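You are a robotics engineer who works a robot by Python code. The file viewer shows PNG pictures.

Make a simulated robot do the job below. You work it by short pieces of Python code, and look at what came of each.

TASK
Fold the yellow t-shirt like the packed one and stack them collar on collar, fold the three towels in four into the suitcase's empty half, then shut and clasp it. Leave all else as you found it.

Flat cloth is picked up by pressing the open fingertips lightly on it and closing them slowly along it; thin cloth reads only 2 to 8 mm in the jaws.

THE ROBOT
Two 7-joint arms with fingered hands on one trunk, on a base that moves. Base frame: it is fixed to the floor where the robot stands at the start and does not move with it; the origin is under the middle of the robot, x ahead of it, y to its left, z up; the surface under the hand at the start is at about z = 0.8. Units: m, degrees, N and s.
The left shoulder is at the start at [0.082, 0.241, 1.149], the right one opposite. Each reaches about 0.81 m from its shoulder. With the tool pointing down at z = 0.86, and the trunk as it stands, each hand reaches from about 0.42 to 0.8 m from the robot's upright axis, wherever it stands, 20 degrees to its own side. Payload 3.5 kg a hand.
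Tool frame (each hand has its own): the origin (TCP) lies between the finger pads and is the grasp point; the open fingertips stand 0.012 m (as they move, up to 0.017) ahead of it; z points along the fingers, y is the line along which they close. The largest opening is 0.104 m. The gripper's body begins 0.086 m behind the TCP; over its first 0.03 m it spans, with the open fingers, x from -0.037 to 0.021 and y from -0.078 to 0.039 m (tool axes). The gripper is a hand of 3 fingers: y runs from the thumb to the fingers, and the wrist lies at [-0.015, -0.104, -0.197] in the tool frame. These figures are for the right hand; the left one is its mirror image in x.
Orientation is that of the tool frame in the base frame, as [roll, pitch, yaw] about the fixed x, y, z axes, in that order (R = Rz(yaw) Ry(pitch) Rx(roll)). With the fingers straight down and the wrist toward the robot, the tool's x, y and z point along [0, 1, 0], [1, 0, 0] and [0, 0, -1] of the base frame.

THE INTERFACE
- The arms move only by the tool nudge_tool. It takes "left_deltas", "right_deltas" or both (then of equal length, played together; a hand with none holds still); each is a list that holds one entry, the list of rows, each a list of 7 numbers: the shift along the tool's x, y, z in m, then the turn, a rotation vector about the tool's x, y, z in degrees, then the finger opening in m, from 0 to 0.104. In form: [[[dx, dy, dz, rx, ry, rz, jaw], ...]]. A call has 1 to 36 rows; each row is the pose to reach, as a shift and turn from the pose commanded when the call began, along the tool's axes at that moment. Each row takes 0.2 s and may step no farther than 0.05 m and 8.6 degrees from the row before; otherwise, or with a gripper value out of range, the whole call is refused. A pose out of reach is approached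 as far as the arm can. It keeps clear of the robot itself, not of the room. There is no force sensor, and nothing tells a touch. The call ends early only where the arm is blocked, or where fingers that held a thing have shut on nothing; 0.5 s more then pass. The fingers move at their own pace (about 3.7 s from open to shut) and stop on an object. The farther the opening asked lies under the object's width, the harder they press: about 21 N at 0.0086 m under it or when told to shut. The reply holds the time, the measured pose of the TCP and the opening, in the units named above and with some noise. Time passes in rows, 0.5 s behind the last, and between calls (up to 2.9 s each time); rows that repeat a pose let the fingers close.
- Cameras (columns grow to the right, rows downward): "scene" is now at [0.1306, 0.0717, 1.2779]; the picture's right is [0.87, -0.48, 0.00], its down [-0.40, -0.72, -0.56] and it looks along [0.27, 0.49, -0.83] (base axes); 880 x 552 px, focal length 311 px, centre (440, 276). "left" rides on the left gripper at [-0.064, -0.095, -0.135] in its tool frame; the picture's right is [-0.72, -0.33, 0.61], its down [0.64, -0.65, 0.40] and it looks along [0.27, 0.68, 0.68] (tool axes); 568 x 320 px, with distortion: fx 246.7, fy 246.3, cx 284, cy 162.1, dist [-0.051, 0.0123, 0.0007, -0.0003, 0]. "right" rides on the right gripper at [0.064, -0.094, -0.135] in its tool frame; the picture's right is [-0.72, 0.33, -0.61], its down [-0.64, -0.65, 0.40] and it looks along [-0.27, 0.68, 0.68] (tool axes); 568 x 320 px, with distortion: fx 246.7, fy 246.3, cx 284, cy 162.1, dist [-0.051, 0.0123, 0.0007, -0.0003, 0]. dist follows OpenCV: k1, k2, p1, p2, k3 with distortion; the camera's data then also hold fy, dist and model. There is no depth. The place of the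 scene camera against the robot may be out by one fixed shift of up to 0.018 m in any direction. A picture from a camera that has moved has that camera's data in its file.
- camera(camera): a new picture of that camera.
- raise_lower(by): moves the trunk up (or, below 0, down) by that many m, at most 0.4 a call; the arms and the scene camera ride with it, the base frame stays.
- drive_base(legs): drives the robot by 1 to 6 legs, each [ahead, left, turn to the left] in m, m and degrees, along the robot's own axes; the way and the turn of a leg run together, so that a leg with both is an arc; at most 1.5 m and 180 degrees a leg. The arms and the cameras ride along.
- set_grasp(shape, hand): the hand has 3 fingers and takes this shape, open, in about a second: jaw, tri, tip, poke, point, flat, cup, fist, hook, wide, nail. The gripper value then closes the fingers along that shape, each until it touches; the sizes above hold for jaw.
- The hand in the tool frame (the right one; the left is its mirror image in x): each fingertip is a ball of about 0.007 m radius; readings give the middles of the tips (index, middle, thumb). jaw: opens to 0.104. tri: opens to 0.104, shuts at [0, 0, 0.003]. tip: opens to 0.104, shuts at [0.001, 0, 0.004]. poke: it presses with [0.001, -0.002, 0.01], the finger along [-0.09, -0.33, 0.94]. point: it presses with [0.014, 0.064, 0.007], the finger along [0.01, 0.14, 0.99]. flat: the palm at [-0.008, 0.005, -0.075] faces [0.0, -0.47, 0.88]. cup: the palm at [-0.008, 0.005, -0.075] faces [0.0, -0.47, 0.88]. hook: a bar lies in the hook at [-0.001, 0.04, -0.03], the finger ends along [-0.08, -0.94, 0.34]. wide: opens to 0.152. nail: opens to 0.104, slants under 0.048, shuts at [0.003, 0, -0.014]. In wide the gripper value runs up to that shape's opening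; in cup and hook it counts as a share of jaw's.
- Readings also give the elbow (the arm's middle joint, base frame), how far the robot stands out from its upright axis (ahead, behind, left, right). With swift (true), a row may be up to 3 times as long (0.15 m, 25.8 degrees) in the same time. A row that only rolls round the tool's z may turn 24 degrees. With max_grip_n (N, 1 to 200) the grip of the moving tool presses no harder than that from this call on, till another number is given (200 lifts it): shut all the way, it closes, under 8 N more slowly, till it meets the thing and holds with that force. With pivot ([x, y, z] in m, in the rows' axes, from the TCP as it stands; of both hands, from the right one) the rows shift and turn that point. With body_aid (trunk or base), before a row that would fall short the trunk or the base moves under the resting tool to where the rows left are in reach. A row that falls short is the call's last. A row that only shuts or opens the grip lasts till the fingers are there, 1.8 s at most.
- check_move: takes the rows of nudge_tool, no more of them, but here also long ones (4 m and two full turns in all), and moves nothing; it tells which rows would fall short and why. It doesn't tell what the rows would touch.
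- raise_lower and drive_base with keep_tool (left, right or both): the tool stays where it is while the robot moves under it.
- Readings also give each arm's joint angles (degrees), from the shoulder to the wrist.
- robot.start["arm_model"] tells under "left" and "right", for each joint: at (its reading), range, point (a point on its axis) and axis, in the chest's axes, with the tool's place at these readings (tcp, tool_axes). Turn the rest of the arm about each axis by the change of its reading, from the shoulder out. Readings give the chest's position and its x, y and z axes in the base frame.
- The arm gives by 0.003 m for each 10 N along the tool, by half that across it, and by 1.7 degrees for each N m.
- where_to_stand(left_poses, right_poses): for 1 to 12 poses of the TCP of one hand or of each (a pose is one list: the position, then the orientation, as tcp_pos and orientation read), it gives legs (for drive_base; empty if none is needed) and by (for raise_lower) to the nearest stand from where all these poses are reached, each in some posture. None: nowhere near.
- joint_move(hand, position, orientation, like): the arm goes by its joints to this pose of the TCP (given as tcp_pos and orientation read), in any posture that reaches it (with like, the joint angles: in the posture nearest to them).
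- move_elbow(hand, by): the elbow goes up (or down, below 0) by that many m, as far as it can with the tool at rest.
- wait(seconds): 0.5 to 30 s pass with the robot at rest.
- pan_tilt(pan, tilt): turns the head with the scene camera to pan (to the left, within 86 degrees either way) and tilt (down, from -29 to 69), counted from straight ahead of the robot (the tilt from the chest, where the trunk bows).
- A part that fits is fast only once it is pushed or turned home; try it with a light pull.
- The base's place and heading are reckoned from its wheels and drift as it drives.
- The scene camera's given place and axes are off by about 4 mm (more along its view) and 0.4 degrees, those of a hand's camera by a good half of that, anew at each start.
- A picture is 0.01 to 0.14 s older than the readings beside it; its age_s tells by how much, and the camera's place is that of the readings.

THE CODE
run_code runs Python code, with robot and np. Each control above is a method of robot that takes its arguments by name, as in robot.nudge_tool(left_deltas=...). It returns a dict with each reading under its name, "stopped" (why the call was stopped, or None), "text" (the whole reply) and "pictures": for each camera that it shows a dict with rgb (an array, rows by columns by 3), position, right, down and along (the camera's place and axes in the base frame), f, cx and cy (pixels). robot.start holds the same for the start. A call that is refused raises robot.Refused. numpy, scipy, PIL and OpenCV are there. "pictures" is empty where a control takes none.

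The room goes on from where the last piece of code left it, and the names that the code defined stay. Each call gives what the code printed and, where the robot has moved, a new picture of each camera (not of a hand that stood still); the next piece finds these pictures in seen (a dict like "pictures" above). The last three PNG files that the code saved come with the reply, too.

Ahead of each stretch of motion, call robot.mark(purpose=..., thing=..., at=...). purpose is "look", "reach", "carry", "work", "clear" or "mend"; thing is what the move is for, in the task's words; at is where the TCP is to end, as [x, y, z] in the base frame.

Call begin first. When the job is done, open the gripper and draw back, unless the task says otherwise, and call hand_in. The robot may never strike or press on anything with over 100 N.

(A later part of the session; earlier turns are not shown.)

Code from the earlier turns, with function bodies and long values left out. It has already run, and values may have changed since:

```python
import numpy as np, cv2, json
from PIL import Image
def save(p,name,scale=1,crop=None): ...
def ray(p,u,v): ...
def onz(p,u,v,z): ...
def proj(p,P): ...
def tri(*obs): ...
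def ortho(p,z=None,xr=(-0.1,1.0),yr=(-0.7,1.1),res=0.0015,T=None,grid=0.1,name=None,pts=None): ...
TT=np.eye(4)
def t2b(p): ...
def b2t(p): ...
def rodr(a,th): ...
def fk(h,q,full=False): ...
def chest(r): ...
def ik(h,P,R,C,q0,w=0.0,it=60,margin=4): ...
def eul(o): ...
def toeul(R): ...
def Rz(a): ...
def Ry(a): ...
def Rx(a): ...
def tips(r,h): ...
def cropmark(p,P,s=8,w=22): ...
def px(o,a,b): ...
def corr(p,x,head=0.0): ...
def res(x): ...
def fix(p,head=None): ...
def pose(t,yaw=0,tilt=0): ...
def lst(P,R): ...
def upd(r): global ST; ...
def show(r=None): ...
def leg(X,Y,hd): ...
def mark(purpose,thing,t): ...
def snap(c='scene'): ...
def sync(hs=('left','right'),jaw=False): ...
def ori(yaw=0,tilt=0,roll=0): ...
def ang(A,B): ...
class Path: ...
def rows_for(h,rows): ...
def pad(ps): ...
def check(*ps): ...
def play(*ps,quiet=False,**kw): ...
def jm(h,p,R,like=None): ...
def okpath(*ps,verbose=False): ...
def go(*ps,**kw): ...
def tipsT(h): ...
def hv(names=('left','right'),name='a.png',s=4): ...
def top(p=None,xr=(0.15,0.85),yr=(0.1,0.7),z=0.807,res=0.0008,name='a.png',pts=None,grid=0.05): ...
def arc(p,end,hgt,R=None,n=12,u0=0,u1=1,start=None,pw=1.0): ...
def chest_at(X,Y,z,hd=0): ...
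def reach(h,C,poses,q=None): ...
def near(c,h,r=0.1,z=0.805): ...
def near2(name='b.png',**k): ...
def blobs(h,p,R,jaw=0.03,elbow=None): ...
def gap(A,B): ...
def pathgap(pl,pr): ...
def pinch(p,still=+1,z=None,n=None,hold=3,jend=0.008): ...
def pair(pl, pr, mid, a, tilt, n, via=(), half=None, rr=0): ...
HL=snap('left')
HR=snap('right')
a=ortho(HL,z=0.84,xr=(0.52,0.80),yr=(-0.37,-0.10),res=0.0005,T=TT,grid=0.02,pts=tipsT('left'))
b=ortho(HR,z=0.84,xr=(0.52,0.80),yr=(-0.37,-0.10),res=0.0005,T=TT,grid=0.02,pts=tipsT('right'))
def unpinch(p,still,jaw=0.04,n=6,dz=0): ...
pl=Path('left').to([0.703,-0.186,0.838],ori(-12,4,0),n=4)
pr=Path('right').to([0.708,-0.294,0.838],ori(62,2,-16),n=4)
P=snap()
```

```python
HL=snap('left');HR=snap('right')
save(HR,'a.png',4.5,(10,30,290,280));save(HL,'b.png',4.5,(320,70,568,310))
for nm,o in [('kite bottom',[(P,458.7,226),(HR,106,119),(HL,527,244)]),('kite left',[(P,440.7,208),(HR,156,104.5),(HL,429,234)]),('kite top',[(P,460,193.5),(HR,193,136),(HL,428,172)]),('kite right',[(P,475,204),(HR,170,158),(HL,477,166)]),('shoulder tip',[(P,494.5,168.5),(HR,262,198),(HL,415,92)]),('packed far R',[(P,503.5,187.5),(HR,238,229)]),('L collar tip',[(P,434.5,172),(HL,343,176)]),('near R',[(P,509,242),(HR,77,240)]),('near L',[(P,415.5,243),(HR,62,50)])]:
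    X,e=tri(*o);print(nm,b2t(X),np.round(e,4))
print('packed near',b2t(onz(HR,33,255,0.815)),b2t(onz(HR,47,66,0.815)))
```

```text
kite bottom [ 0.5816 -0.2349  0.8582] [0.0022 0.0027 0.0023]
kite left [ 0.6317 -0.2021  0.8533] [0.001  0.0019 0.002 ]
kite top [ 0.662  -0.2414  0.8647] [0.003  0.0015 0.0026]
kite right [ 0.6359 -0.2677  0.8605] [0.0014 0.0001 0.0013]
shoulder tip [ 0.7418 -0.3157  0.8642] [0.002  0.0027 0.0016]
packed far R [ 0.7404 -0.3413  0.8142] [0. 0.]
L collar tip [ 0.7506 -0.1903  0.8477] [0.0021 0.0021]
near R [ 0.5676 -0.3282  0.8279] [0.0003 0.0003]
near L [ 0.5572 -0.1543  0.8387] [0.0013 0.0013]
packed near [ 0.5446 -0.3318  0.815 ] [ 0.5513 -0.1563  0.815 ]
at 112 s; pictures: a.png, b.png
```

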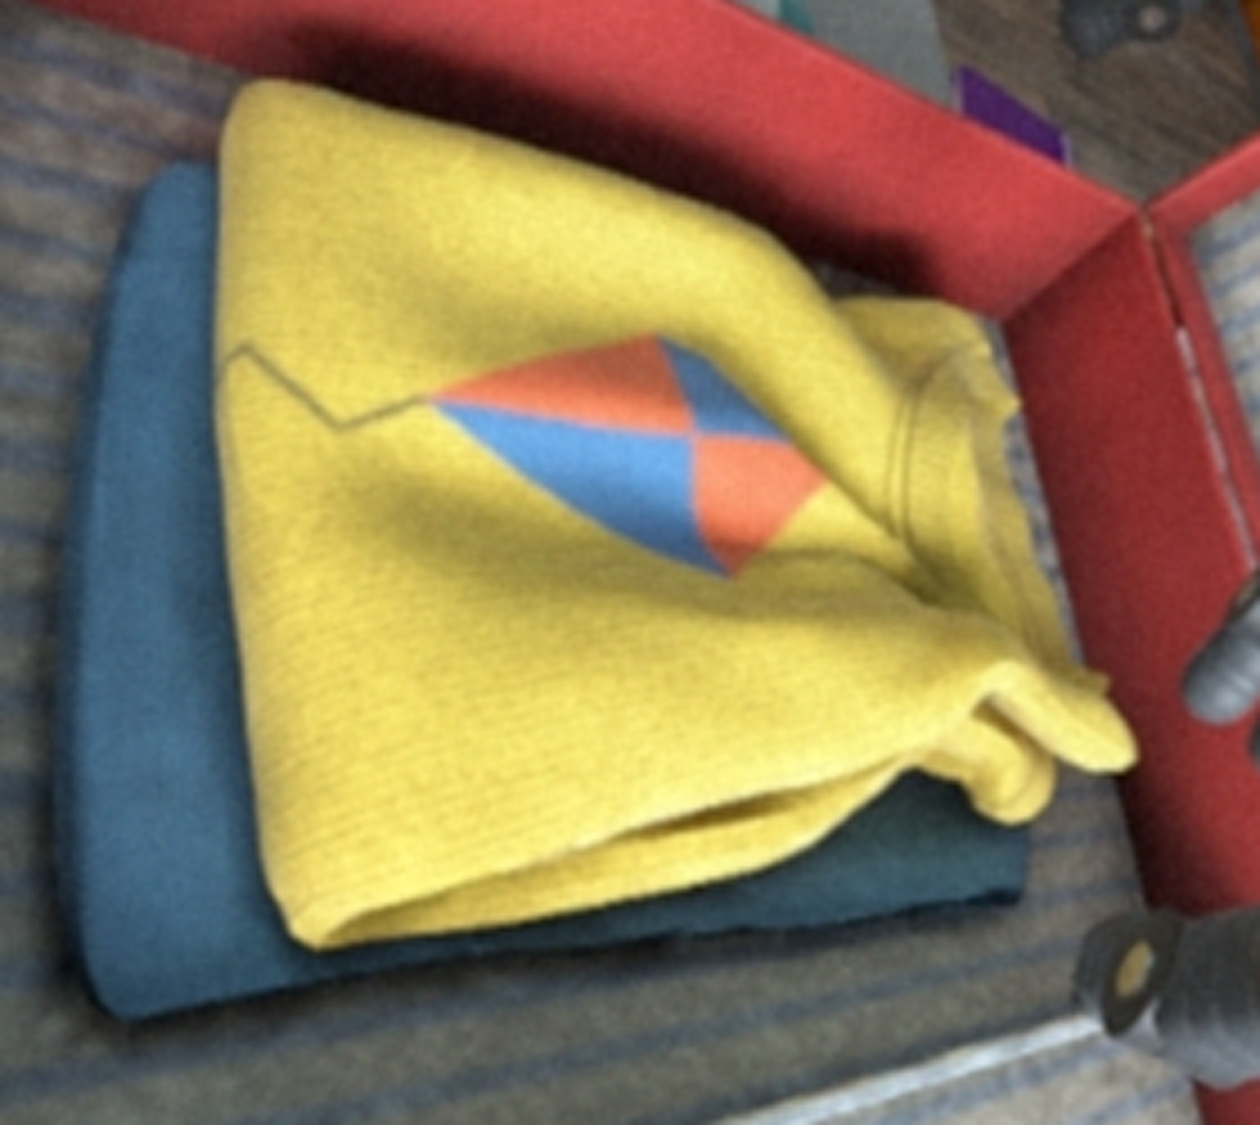

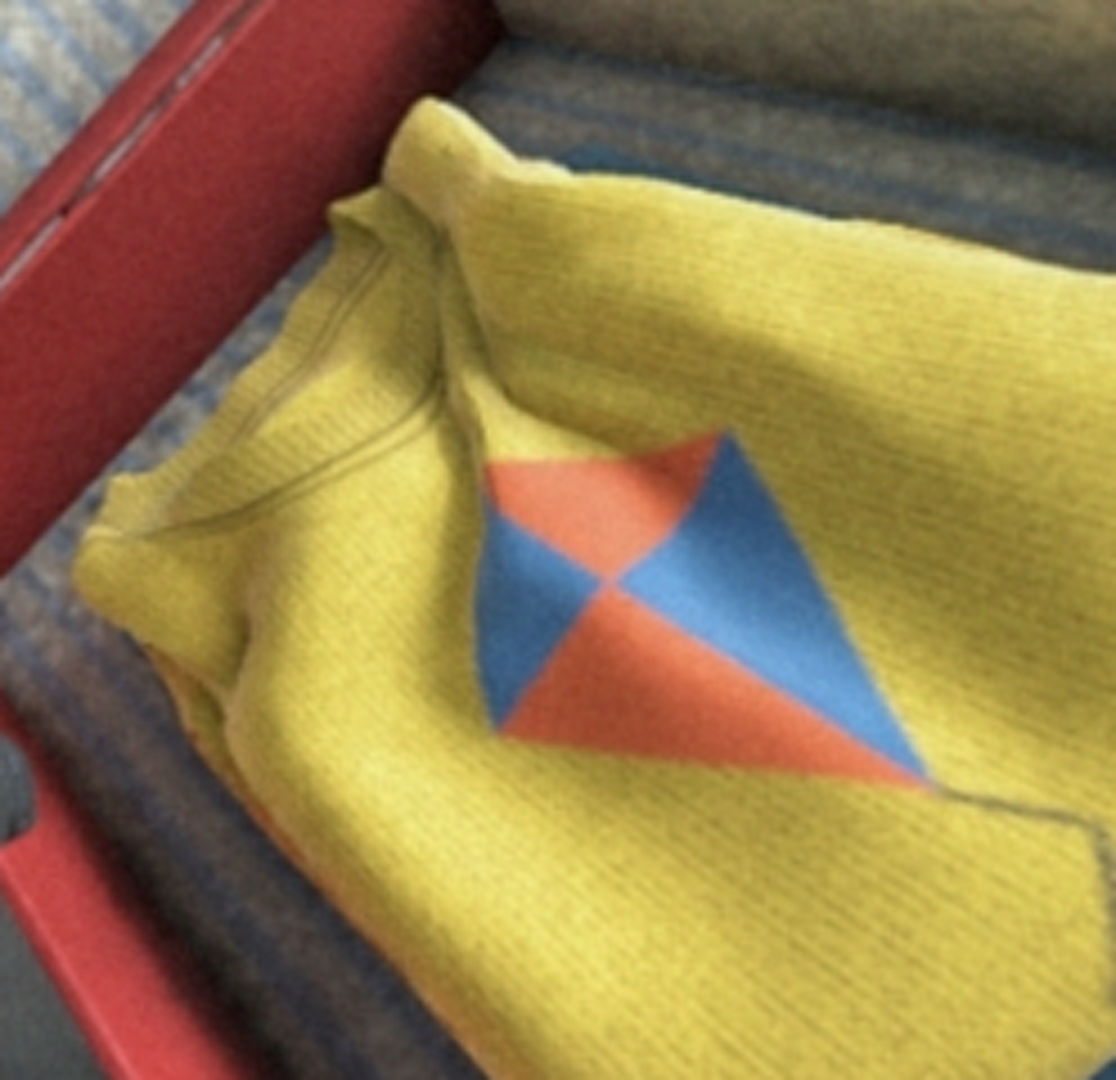

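```python
sync()
mark('work','folded yellow t-shirt: smooth the shoulder',[0.705,-0.29,0.842])
RS=ori(78,0,-18)
pr=Path('right').to([0.705,-0.268,0.840],RS,0.014,via=[[0.695,-0.275,0.89]],n=8).hold(1)
p0=pr.last[0];yv=b2t(RS[:,1]).copy();yv[2]=0;yv/=np.linalg.norm(yv)
for j in np.linspace(0.014,0.06,9)[1:]: pr.add(p0-yv*(j-0.014)/2+[0,-0.1*(j-0.014),0],RS,j)
pr.hold(1).to([0.66,-0.34,0.95],ori(55,5,-10),via=[[0.698,-0.298,0.88]],n=6)
pl=Path('left').to([0.53,-0.02,0.96],ori(-12,0,0),n=10)
print(pathgap(pl,pr))
go(pl,pr);P=snap();HR=snap('right');save(HR,'a.png',4,(0,20,300,300))
ortho(P,z=0.84,xr=(0.48,0.82),yr=(-0.42,-0.08),res=0.0005,T=TT,grid=0.02,name='b.png');
```

```text
(0.114, 2)
["left joints allow a turn about the tool's z of: [200.0, -150.0]", "right joints allow a turn about the tool's z of: [150.0, -50.0]"]
left at [ 0.5303 -0.0191  0.959 ] lag [ 0.3278  0.9014 -1.    ] rot 0.3 w 0.043 q [101.3, 52.4, -85.2, 118.4, 61.6, -73.1, 57.9] 
   tips [[0.5578, -0.0314, 0.9551], [0.5615, -0.0149, 0.955], [0.5014, -0.0123, 0.9556]]
right at [ 0.6596 -0.3399  0.9497] lag [-0.3871  0.0529 -0.3   ] rot 0.5 w 0.0606 q [97.5, 34.5, -82.9, 76.6, 87.1, -51.1, -16.7] 
   tips [[0.6766, -0.307, 0.9481], [0.691, -0.3164, 0.9518], [0.6376, -0.3709, 0.9434]]
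at 117 s; pictures: scene, right, left, a.png, b.png
```

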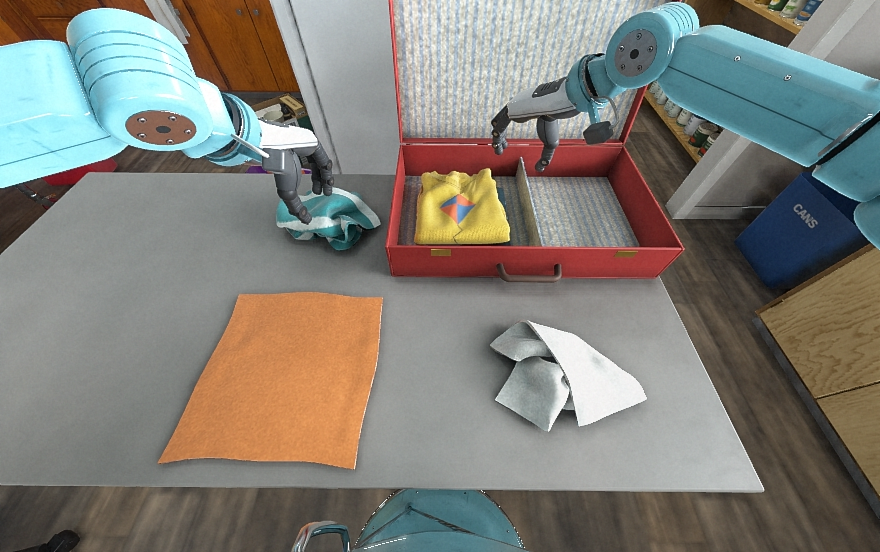

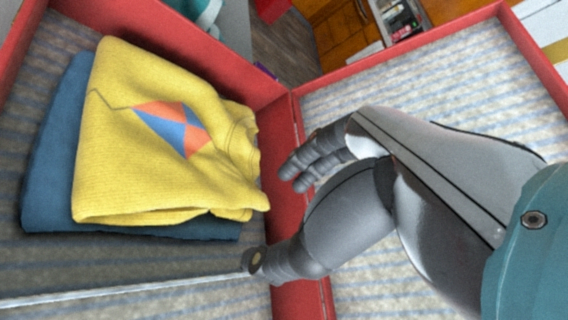

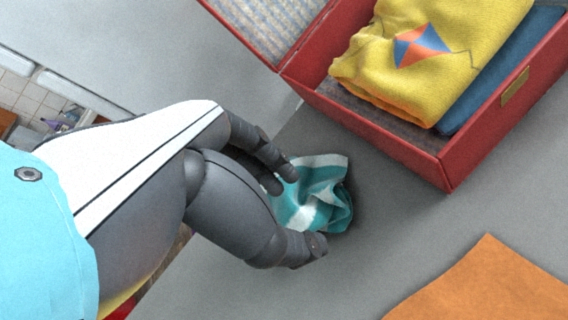

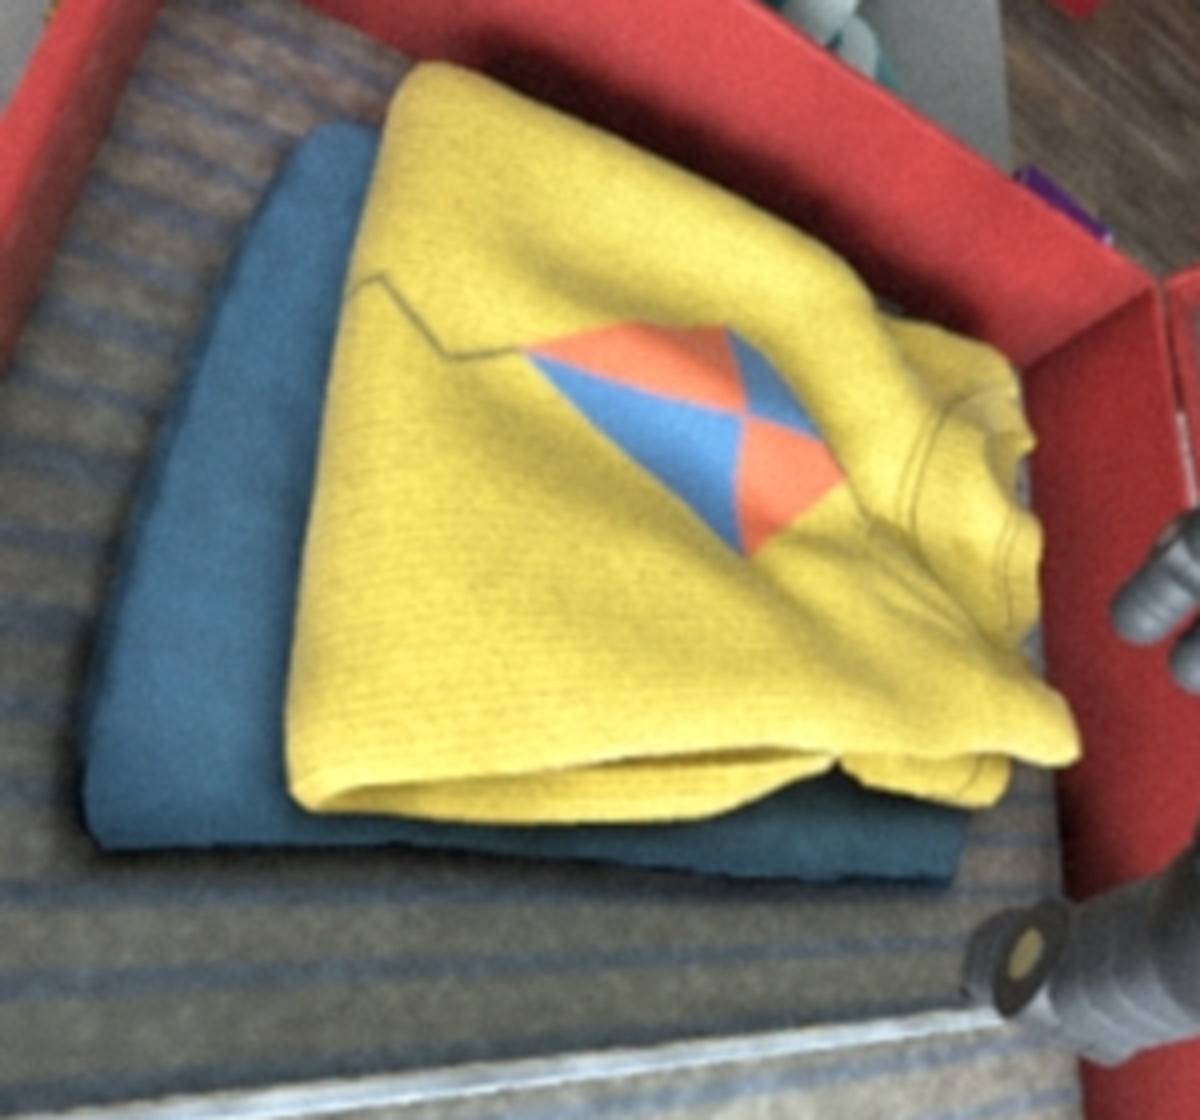

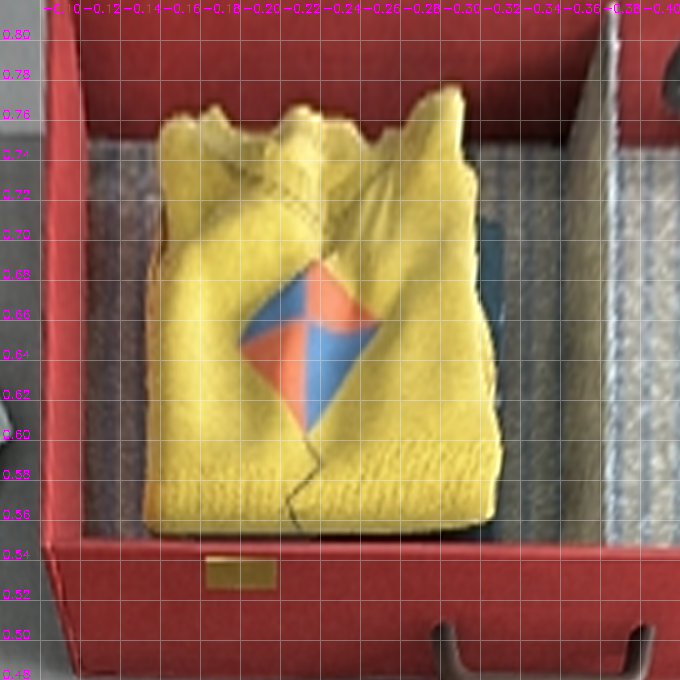

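```python
sync()
RS=ori(15,0,0)
pr=Path('right').to([0.712,-0.272,0.8375],RS,0.014,via=[[0.70,-0.275,0.89]],n=9).to([0.714,-0.318,0.8375],n=6)
pr.to([0.66,-0.34,0.95],ori(45,5,-8),0.03,via=[[0.712,-0.32,0.88]],n=7)
go(pr);P=snap();HR=snap('right');save(HR,'a.png',4,(0,20,300,300))
ortho(P,z=0.84,xr=(0.48,0.82),yr=(-0.42,-0.08),res=0.0005,T=TT,grid=0.02,name='b.png');
```

```text
["right joints allow a turn about the tool's z of: [130.0, -50.0]"]
right at [ 0.6606 -0.34    0.95  ] lag [ 0.5585 -0.0242  0.    ] rot 0.2 w 0.0285 q [100.0, 34.5, -86.7, 78.9, 81.5, -50.4, -1.2] 
   tips [[0.6733, -0.3201, 0.9468], [0.6847, -0.3338, 0.9493], [0.644, -0.3571, 0.9443]]
at 122 s; pictures: scene, right, a.png, b.png
```

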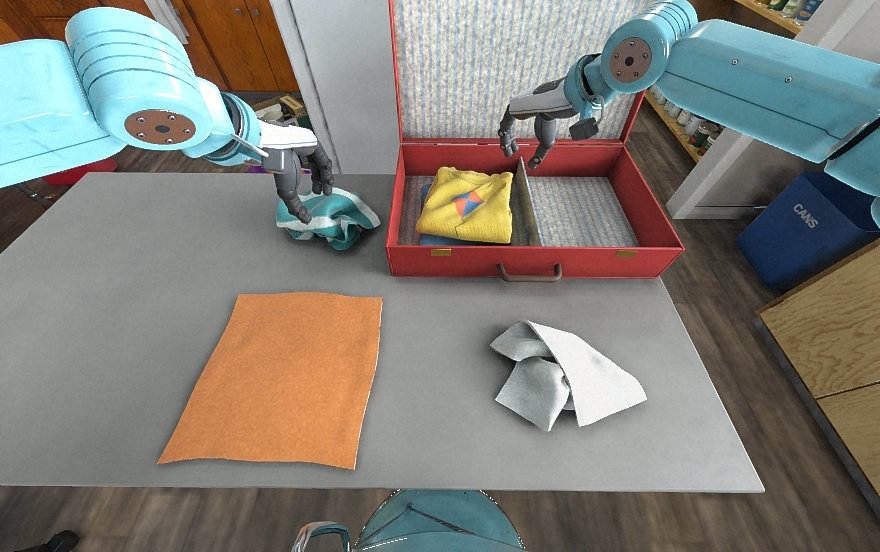

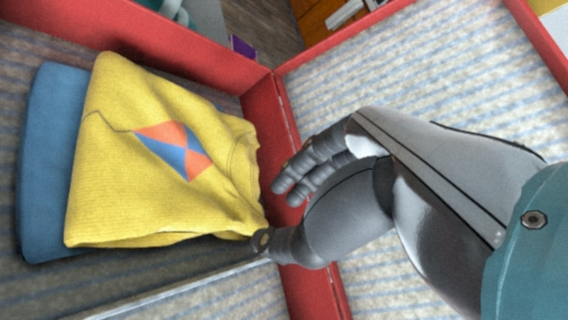

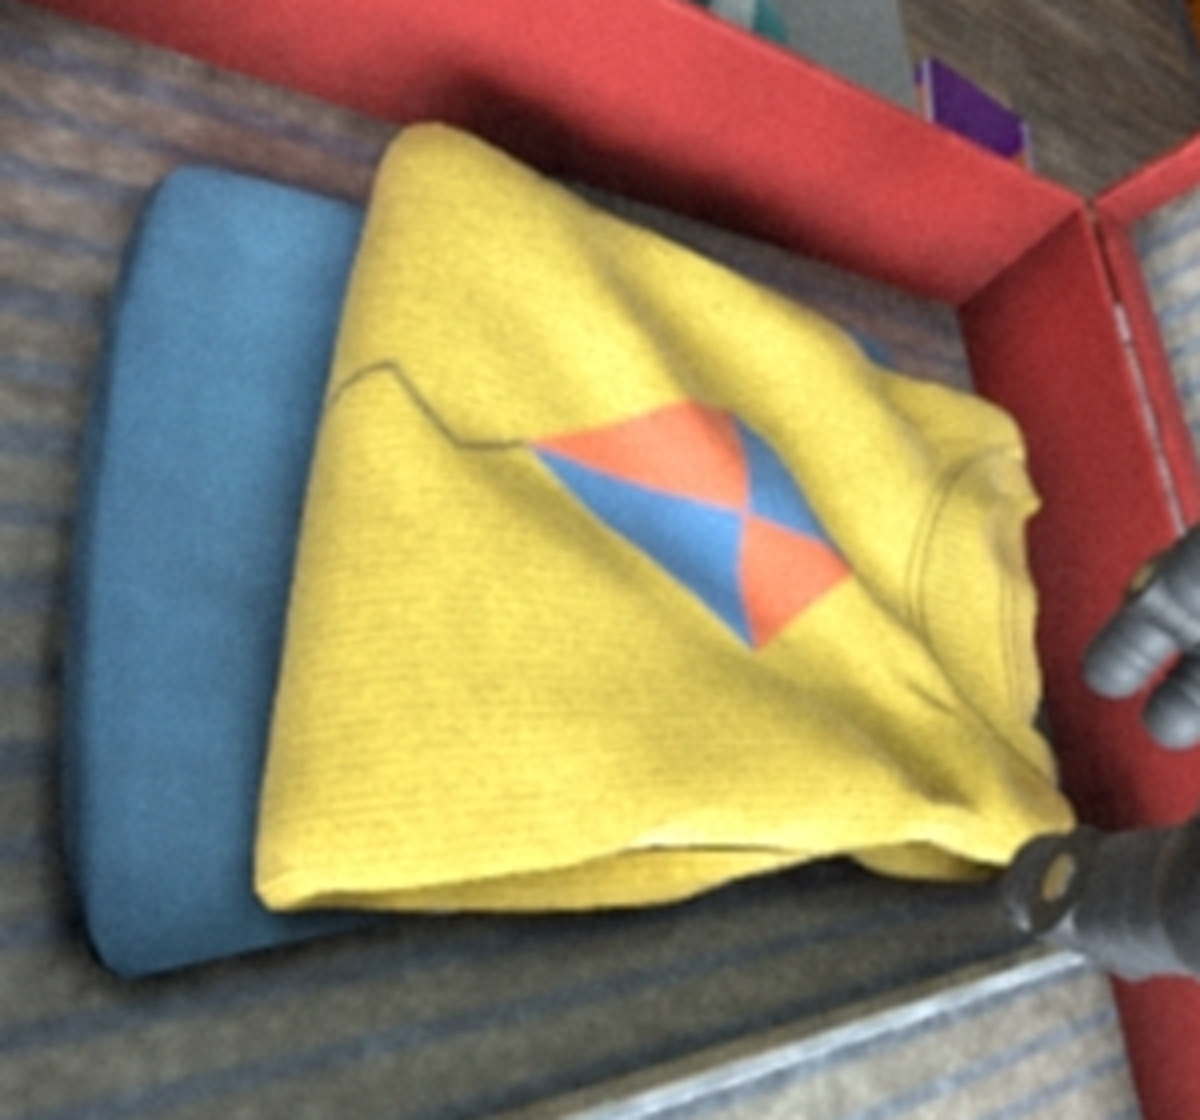

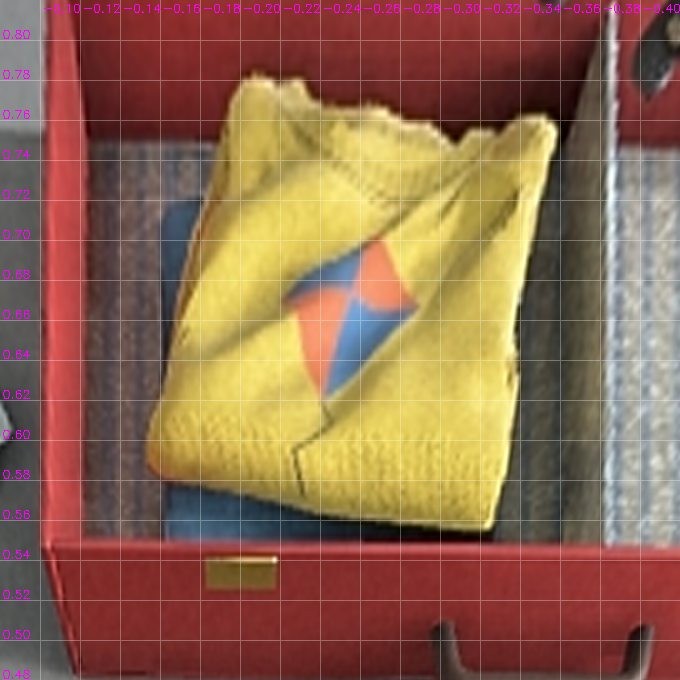

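```python
sync()
c0=np.array([0.666,-0.257,0]);c1=np.array([0.649,-0.248,0])
A=np.array([0.672,-0.203,0.841]);B=np.array([0.652,-0.305,0.841])
A1=Rz(10.5)@(A-c0)+c1+[0,0.003,0];B1=Rz(10.5)@(B-c0)+c1-[0,0.003,0];print(A1,B1)
pl=Path('left').to(A,ori(-38,0,0),0.075,via=[[0.63,-0.16,0.94],[0.67,-0.2,0.89]],n=11).hold(1).to(A1,ori(-27.5),n=5)
pr=Path('right').to(B,ori(18,0,0),0.075,via=[[0.652,-0.31,0.90]],n=11).hold(1).to(B1,ori(28.5),n=5)
pl.to([0.53,-0.02,0.96],ori(-12,0,0),0.04,via=[A1+[0,0,0.05],A1+[-0.02,0.03,0.1]],n=10)
pr.to([0.60,-0.36,0.96],ori(45,5,-8),0.04,via=[B1+[0,0,0.05]],n=10)
print(pathgap(pl,pr));assert pathgap(pl,pr)[0]>0.012
mark('mend','folded yellow t-shirt: square it on the packed one',A1)
go(pl,pr);P=snap();HR=snap('right');save(HR,'a.png',4,(0,20,300,300))
ortho(P,z=0.84,xr=(0.48,0.82),yr=(-0.42,-0.08),res=0.0005,T=TT,grid=0.02,name='b.png');
```

```text
[ 0.6451 -0.1908  0.841 ] [ 0.644  -0.3007  0.841 ]
(0.023, 10)
["left joints allow a turn about the tool's z of: [200.0, -150.0]", "right joints allow a turn about the tool's z of: [180.0, -100.0]"]
left at [ 0.5305 -0.0205  0.9609] lag [ 0.5009 -0.477   0.9   ] rot 0.1 w 0.0406 q [101.5, 52.1, -85.0, 118.3, 61.9, -73.5, 58.1] 
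   tips [[0.5561, -0.0313, 0.9561], [0.5587, -0.0155, 0.9574], [0.5046, -0.0144, 0.9575]]
right at [ 0.5995 -0.36    0.9596] lag [-0.4648  0.0172 -0.4   ] rot 0.3 w 0.0413 q [101.5, 45.9, -87.4, 98.3, 76.6, -52.3, 9.0] 
   tips [[0.6147, -0.3366, 0.9569], [0.6262, -0.3493, 0.9597], [0.5805, -0.3797, 0.9543]]
at 128 s; pictures: scene, right, a.png, b.png
```

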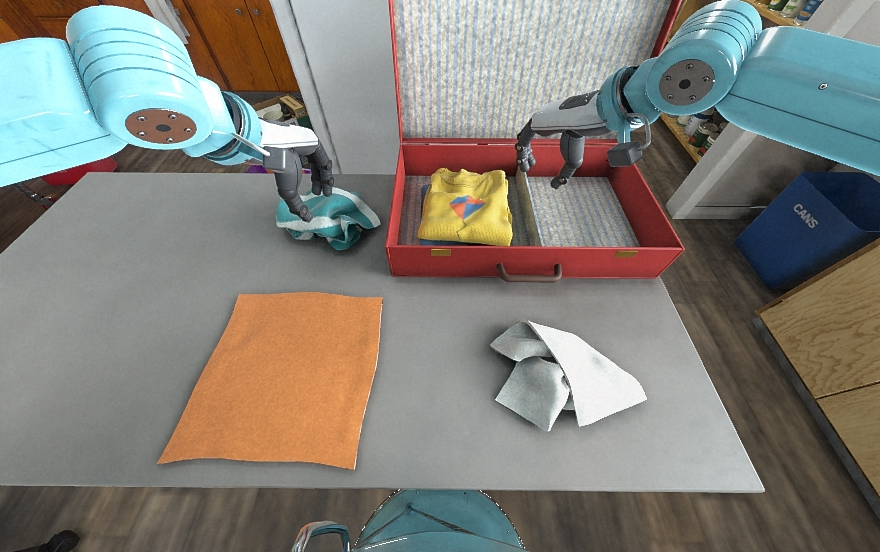

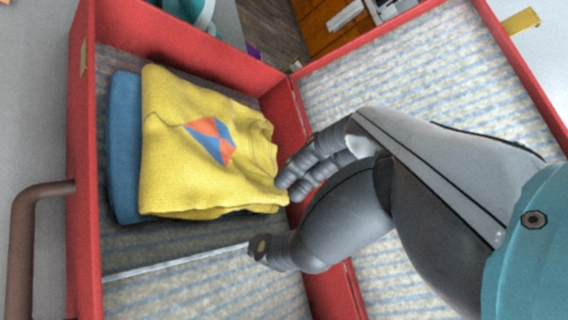

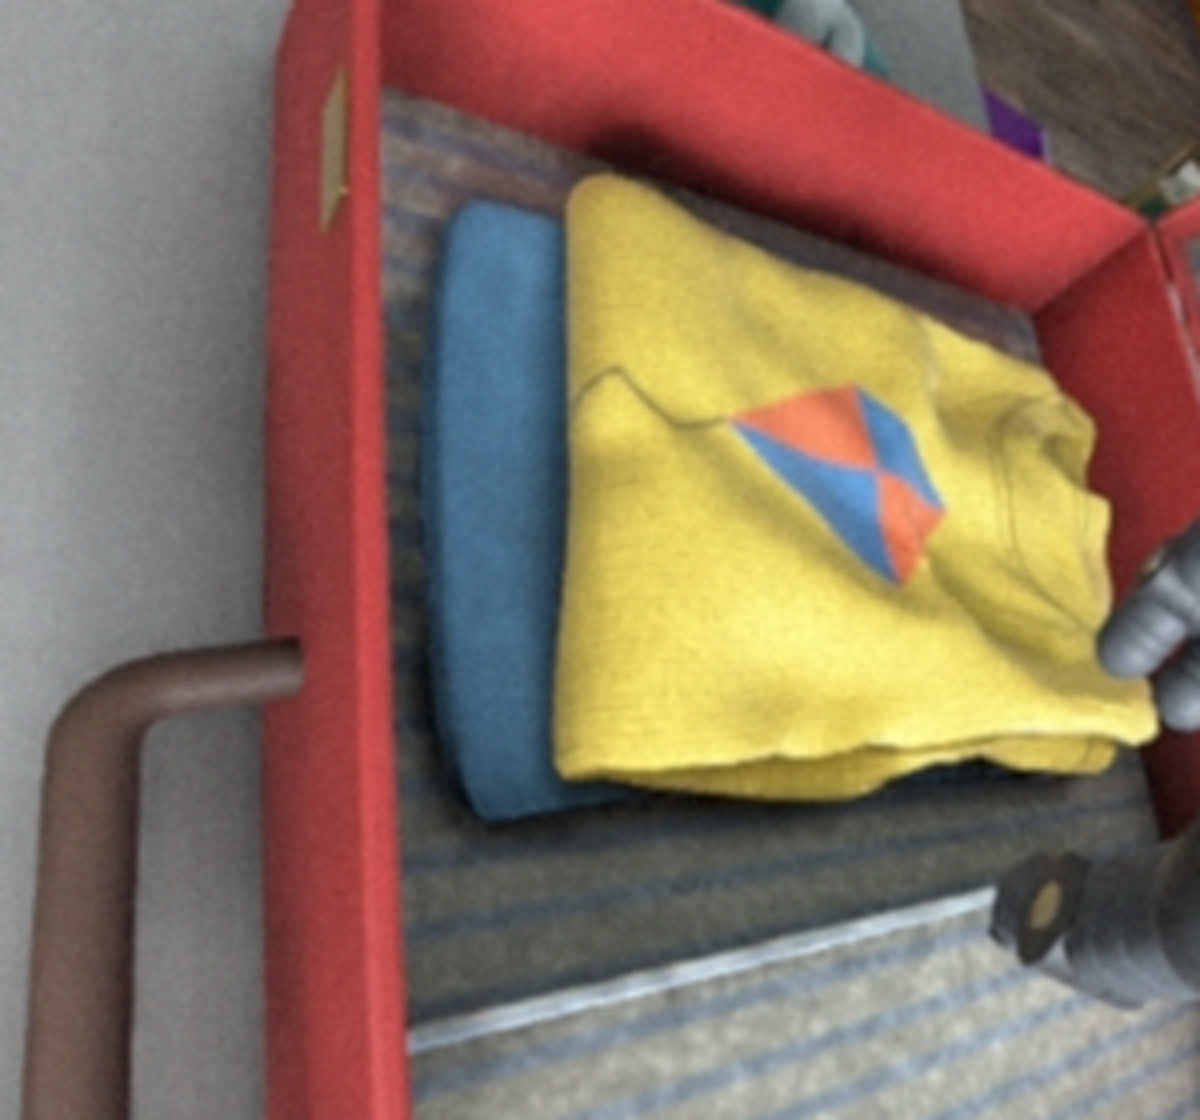

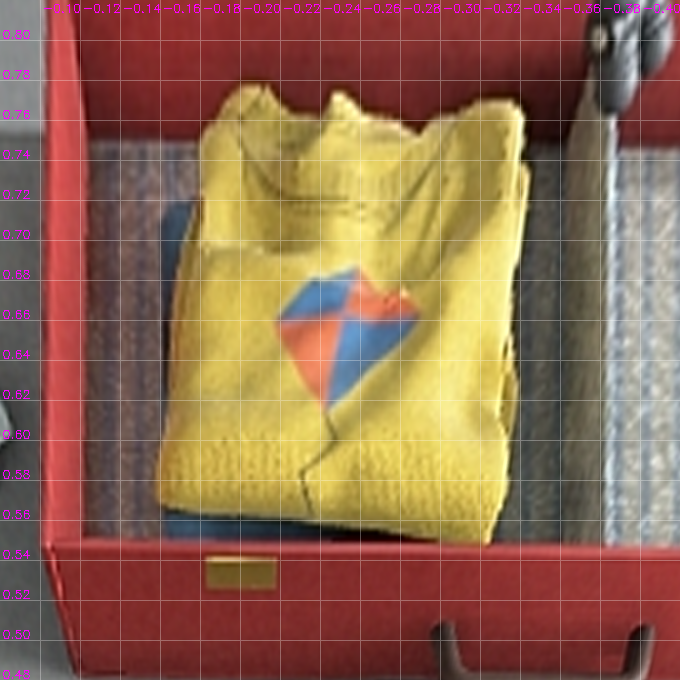

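```python
P6=P;HL=snap('left')
for uv in [(238.5,294),(383.5,297.5),(356,469.5),(157.5,463.5)]: print(b2t(onz(P6,*uv,0.804)))
save(P6,'a.png',6,(480,305,660,445))
ortho(P6,z=0.804,xr=(0.15,0.82),yr=(-0.62,0.25),res=0.0007,T=TT,grid=0.05,name='b.png');
for z in (1.2,1.25):
  C=chest_at(-0.11,0.0,z);print(z)
  reach('left',C,[([0.24,0.135,0.812],ori()),([0.33,0.135,0.92],ori(0,-10)),([0.42,0.135,0.83],ori(0,-22))],q=[10,33,-46,124,-5,-79,56]);
  reach('right',C,[([0.24,-0.08,0.812],ori()),([0.33,-0.08,0.92],ori(0,-10)),([0.42,-0.08,0.83],ori(0,-22)),([0.405,0.03,0.812],ori(90))],q=[10,33,-46,124,-5,-79,56]);
  C=chest_at(-0.01,-0.25,z)
  reach('right',C,[([0.58,-0.47,1.0],ori(0,0)),([0.70,-0.47,0.83],ori(0,-10)),([0.70,-0.47,0.83],ori(0,0)),([0.76,-0.47,0.95],ori(0,10)),([0.6,-0.47,0.83],ori(0,20))],q=[10,33,-46,124,-5,-79,56]);
```

```text
[0.4693 0.1526 0.804 ]
[ 0.4615 -0.1013  0.804 ]
[ 0.2079 -0.0925  0.804 ]
[0.2151 0.1614 0.804 ]
1.2
left [0.24  0.135 0.812] [  3.  24. -39. 136. -10. -90.  44.] err 0.000 elbow [-0.04  0.35  0.91]
left [0.33  0.135 0.92 ] [ 83.  42. -88. 125.  50. -87.  83.] err 0.000 elbow [0.2  0.42 1.14]
left [0.42  0.135 0.83 ] [ 76.  29. -84.  85.  58. -75.  58.] err 0.000 elbow [0.22 0.36 1.09]
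right [ 0.24  -0.08   0.812] [  0.   8. -40. 131. -22. -90.  35.] err 0.000 elbow [-0.06 -0.26  0.9 ]
right [ 0.33 -0.08  0.92] [  23.  -19.  -18.  120.  -23. -111.    6.] err 0.010 elbow [ 0.06 -0.13  0.93]
right [ 0.42 -0.08  0.83] [ 58.  15. -57.  80.  37. -91.  49.] err 0.000 elbow [ 0.2  -0.29  1.02]
right [0.405 0.03  0.812] [ 63.  10. -66.  64.  80. -62. -50.] err 0.000 elbow [ 0.22 -0.26  1.04]
right [ 0.58 -0.47  1.  ] [ 80.  44. -66. 101.  51. -80.  51.] err 0.000 elbow [ 0.29 -0.68  1.14]
right [ 0.7  -0.47  0.83] [ 81.   2. -68.   6.  65. -49.   5.] err 0.010 elbow [ 0.35 -0.47  1.12]
right [ 0.7  -0.47  0.83] [ 79.   2. -61.   6.  58. -39.   5.] err 0.019 elbow [ 0.35 -0.48  1.11]
right [ 0.76 -0.47  0.95] [ 89.   2. -57.   6.  54. -39.   5.] err 0.014 elbow [ 0.36 -0.48  1.17]
right [ 0.6  -0.47  0.83] [ 70.   3. -57.   6.  56. -16.   1.] err 0.147 elbow [ 0.34 -0.48  1.07]
1.25
left [0.24  0.135 0.812] [  4.  28. -44. 126. -10. -80.  52.] err 0.000 elbow [-0.04  0.36  0.97]
left [0.33  0.135 0.92 ] [ 61.  39. -73. 118.  38. -89.  72.] err 0.000 elbow [0.16 0.41 1.11]
left [0.42  0.135 0.83 ] [ 64.  24. -77.  74.  51. -72.  51.] err 0.000 elbow [0.2  0.34 1.11]
right [ 0.24  -0.08   0.812] [  3.  16. -46. 121. -18. -83.  47.] err 0.000 elbow [-0.04 -0.3   0.95]
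right [ 0.33 -0.08  0.92] [ 57.  27. -69. 114.  33. -96.  72.] err 0.000 elbow [ 0.17 -0.36  1.08]
right [ 0.42 -0.08  0.83] [ 65.  16. -77.  68.  49. -74.  54.] err 0.000 elbow [ 0.21 -0.29  1.1 ]
right [0.405 0.03  0.812] [ 60.   3. -67.  47.  83. -58. -63.] err 0.000 elbow [ 0.2  -0.23  1.08]
right [ 0.58 -0.47  1.  ] [ 66.  40. -58.  96.  42. -78.  46.] err 0.000 elbow [ 0.27 -0.67  1.14]
right [ 0.7  -0.47  0.83] [ 73.   2. -70.   6.  64. -43.   6.] err 0.042 elbow [ 0.33 -0.47  1.14]
right [ 0.7  -0.47  0.83] [ 73.   2. -84.   6.  79. -31.   6.] err 0.018 elbow [ 0.33 -0.47  1.13]
right [ 0.76 -0.47  0.95] [ 82.   7. -81.  16.  66. -33.  17.] err 0.007 elbow [ 0.34 -0.5   1.18]
right [ 0.6  -0.47  0.83] [ 46.  37. -67.  84.  -3. -44.  74.] err 0.000 elbow [ 0.22 -0.65  1.06]
at 128 s; pictures: a.png, b.png
```

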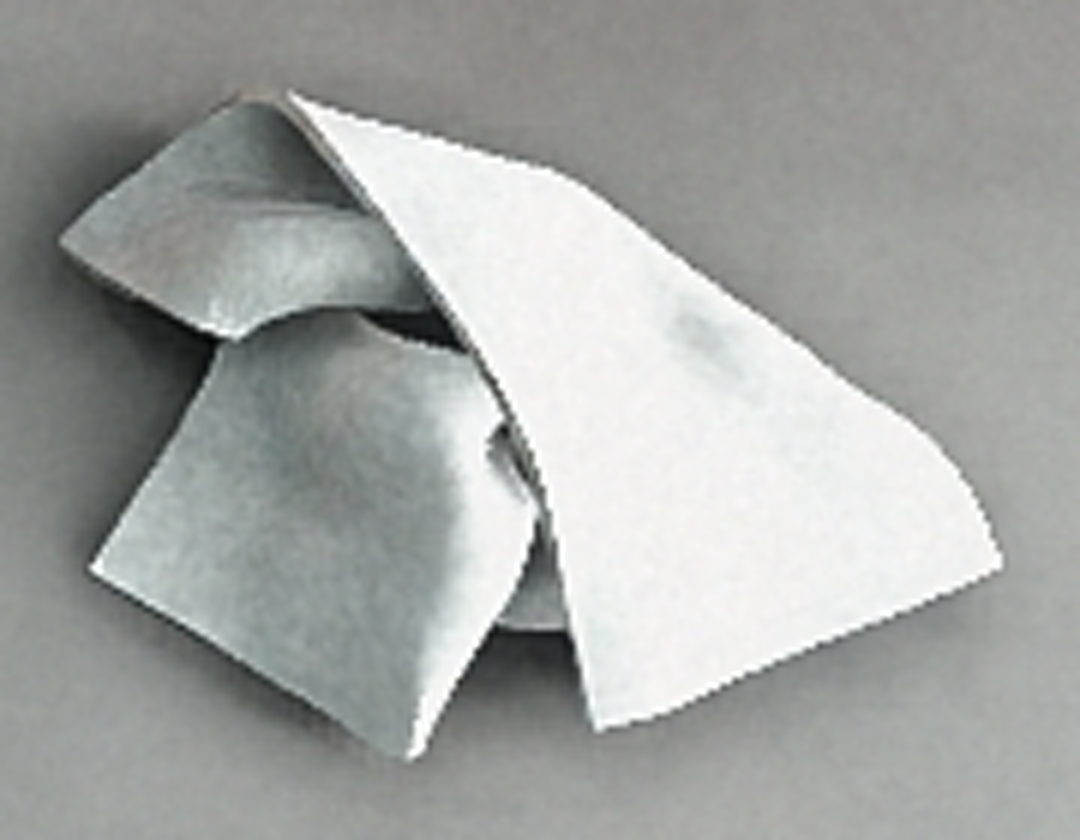

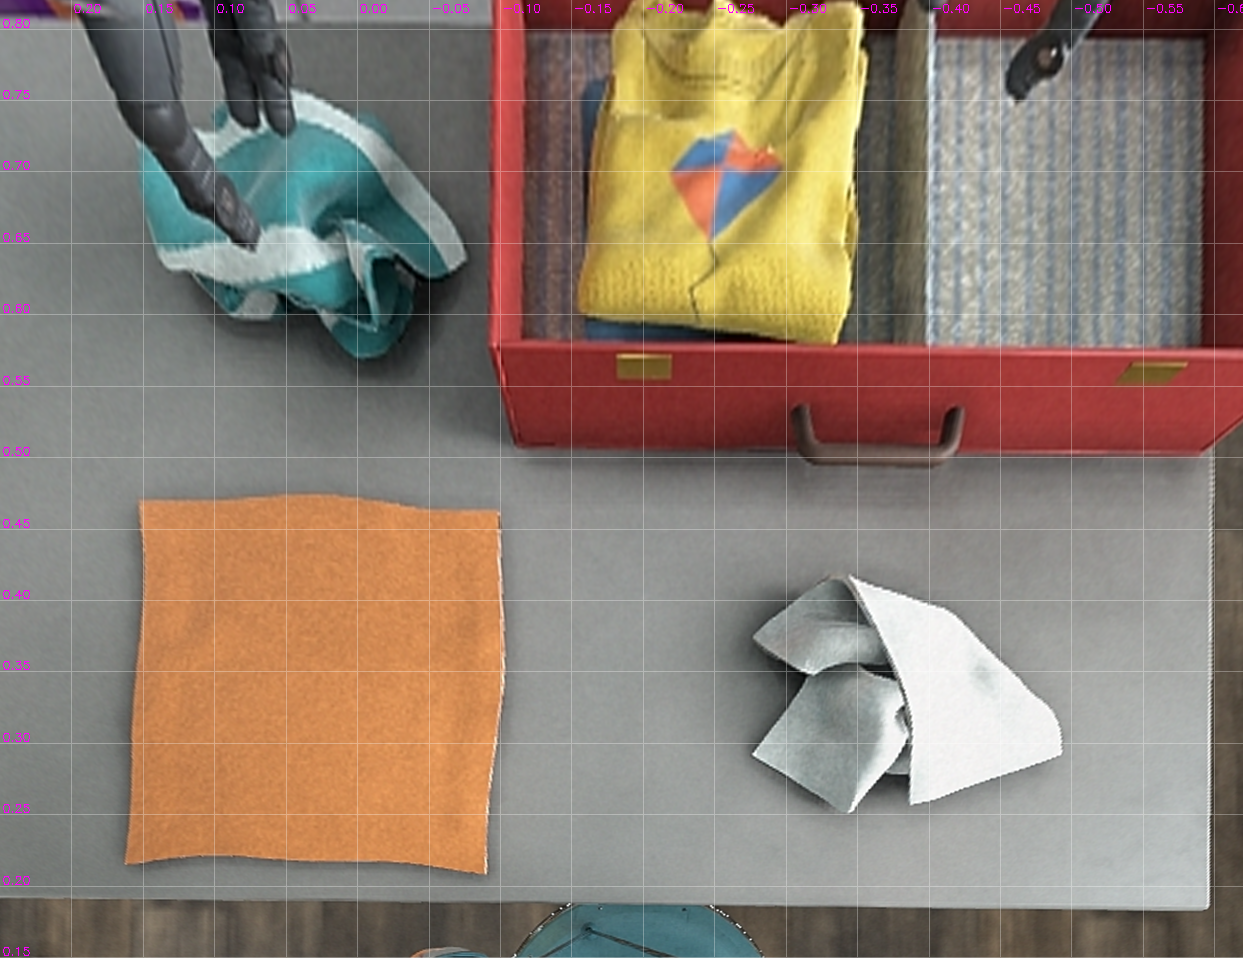

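```python
mark('reach','orange towel near corners',[0.243,0.14,0.835])
upd(robot.drive_base(legs=[leg(-0.115,0.025,0)]));upd(robot.raise_lower(by=0.095));show();sync()
P7=snap();top(P7,xr=(0.15,0.82),yr=(-0.35,0.35),z=0.804)
```

```text
left t [0.4163 0.2088 1.0553] o [-180.0, 0.1, 101.4] w 0.0406 q [73.3, 43.4, -55.3, 110.9, 53.3, -86.5, 44.2]
right t [ 0.4887 -0.1308  1.0539] o [175.0, 8.1, 158.1] w 0.0413 q [76.1, 36.7, -56.4, 89.5, 66.2, -68.0, -3.1]
t= 132.1 base [-0.1171  0.0244] 23.2 chest [-0.0777  0.0256  1.2292] pitch 6.3 [-0.323, 0.431] [0.66, 0.24, 0.5, 0.48]
at 132 s; pictures: scene, right, left, a.png
```

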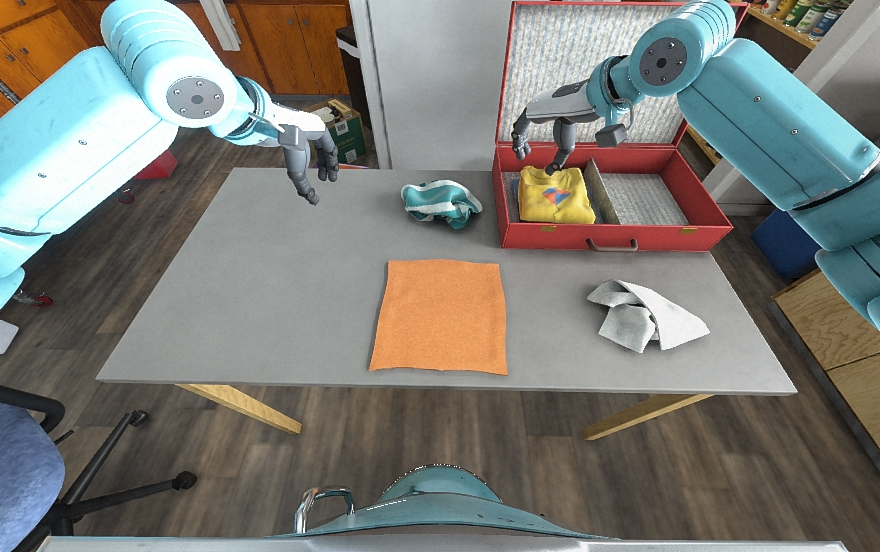

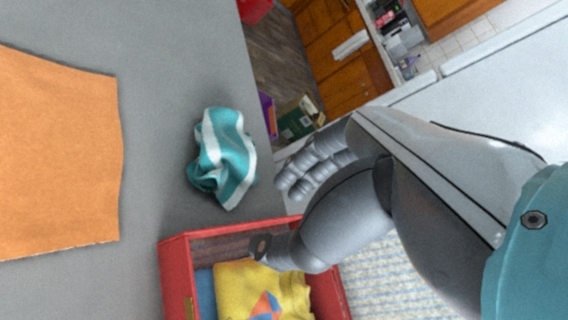

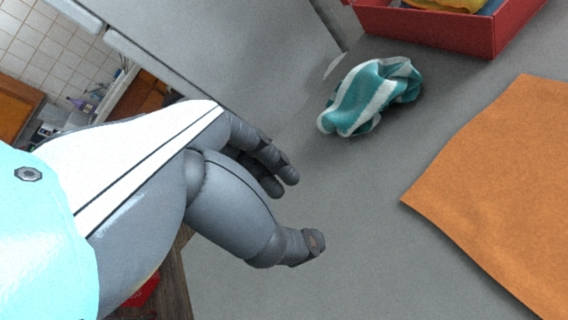

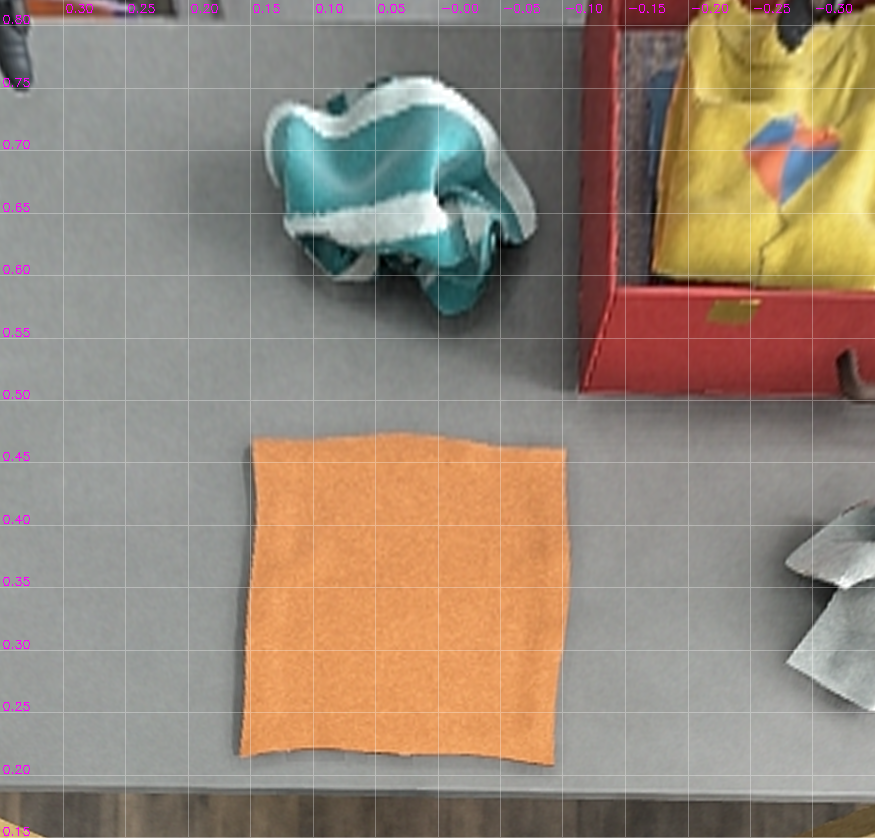

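```python
P7L=seen['left'];P7R=seen['right']
pl=Path('left').to([0.245,0.137,0.832],ori(),0.032,via=[[0.33,0.17,0.94],[0.26,0.142,0.865]],n=12)
pr=Path('right').to([0.239,-0.071,0.832],ori(),0.032,via=[[0.35,-0.10,0.94],[0.255,-0.076,0.865]],n=12)
print(pathgap(pl,pr));go(pl,pr);sync()
pl=Path('left').to([0.244,0.137,0.8118],n=3).hold(1);pr=Path('right').to([0.238,-0.071,0.8118],n=3).hold(1)
pinch(pl,1,n=7,jend=0.003);pinch(pr,1,n=7,jend=0.003)
go(pl,pr);hv();top(xr=(0.15,0.55),yr=(-0.2,0.25),z=0.804,name='b.png');
```

```text
(0.016, 11)
["left joints allow a turn about the tool's z of: [270.0, -30.0]", "right joints allow a turn about the tool's z of: [50.0, -270.0]"]
left at [0.2455 0.1362 0.8324] lag [ 0.5191 -0.8065  0.4   ] rot 0.4 w 0.0326 q [40.6, 37.4, -78.5, 129.0, 4.0, -91.6, 81.2] 
   tips [[0.269, 0.1311, 0.8279], [0.27, 0.1471, 0.8284], [0.2212, 0.1361, 0.8289]]
right at [ 0.2385 -0.0715  0.8335] lag [-0.5292 -0.4932  1.5   ] rot 0.2 w 0.0309 q [35.2, 33.5, -73.8, 128.9, 1.0, -94.6, 76.5] 
   tips [[0.2615, -0.0655, 0.8295], [0.261, -0.0834, 0.8295], [0.2143, -0.0717, 0.8304]]
["left joints allow a turn about the tool's z of: [80.0, -40.0]", "right joints allow a turn about the tool's z of: [50.0, -260.0]"]
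left at [0.2573 0.137  0.814 ] lag [-0.204  -0.0063  2.2   ] rot 0.2 w 0.0074 q [40.9, 37.2, -79.6, 124.2, 3.5, -86.9, 81.8] 
   tips [[0.2684, 0.1301, 0.8101], [0.2644, 0.1483, 0.8123], [0.2518, 0.1348, 0.8132]]
right at [ 0.2516 -0.069   0.815 ] lag [0.0841 1.935  3.2   ] rot 0.3 w 0.0066 q [35.5, 33.1, -74.5, 123.8, 0.7, -89.7, 76.9] 
   tips [[0.2609, -0.0647, 0.8108], [0.2589, -0.0796, 0.813], [0.2463, -0.0668, 0.8135]]
at 139 s; pictures: scene, right, left, a.png, b.png
```

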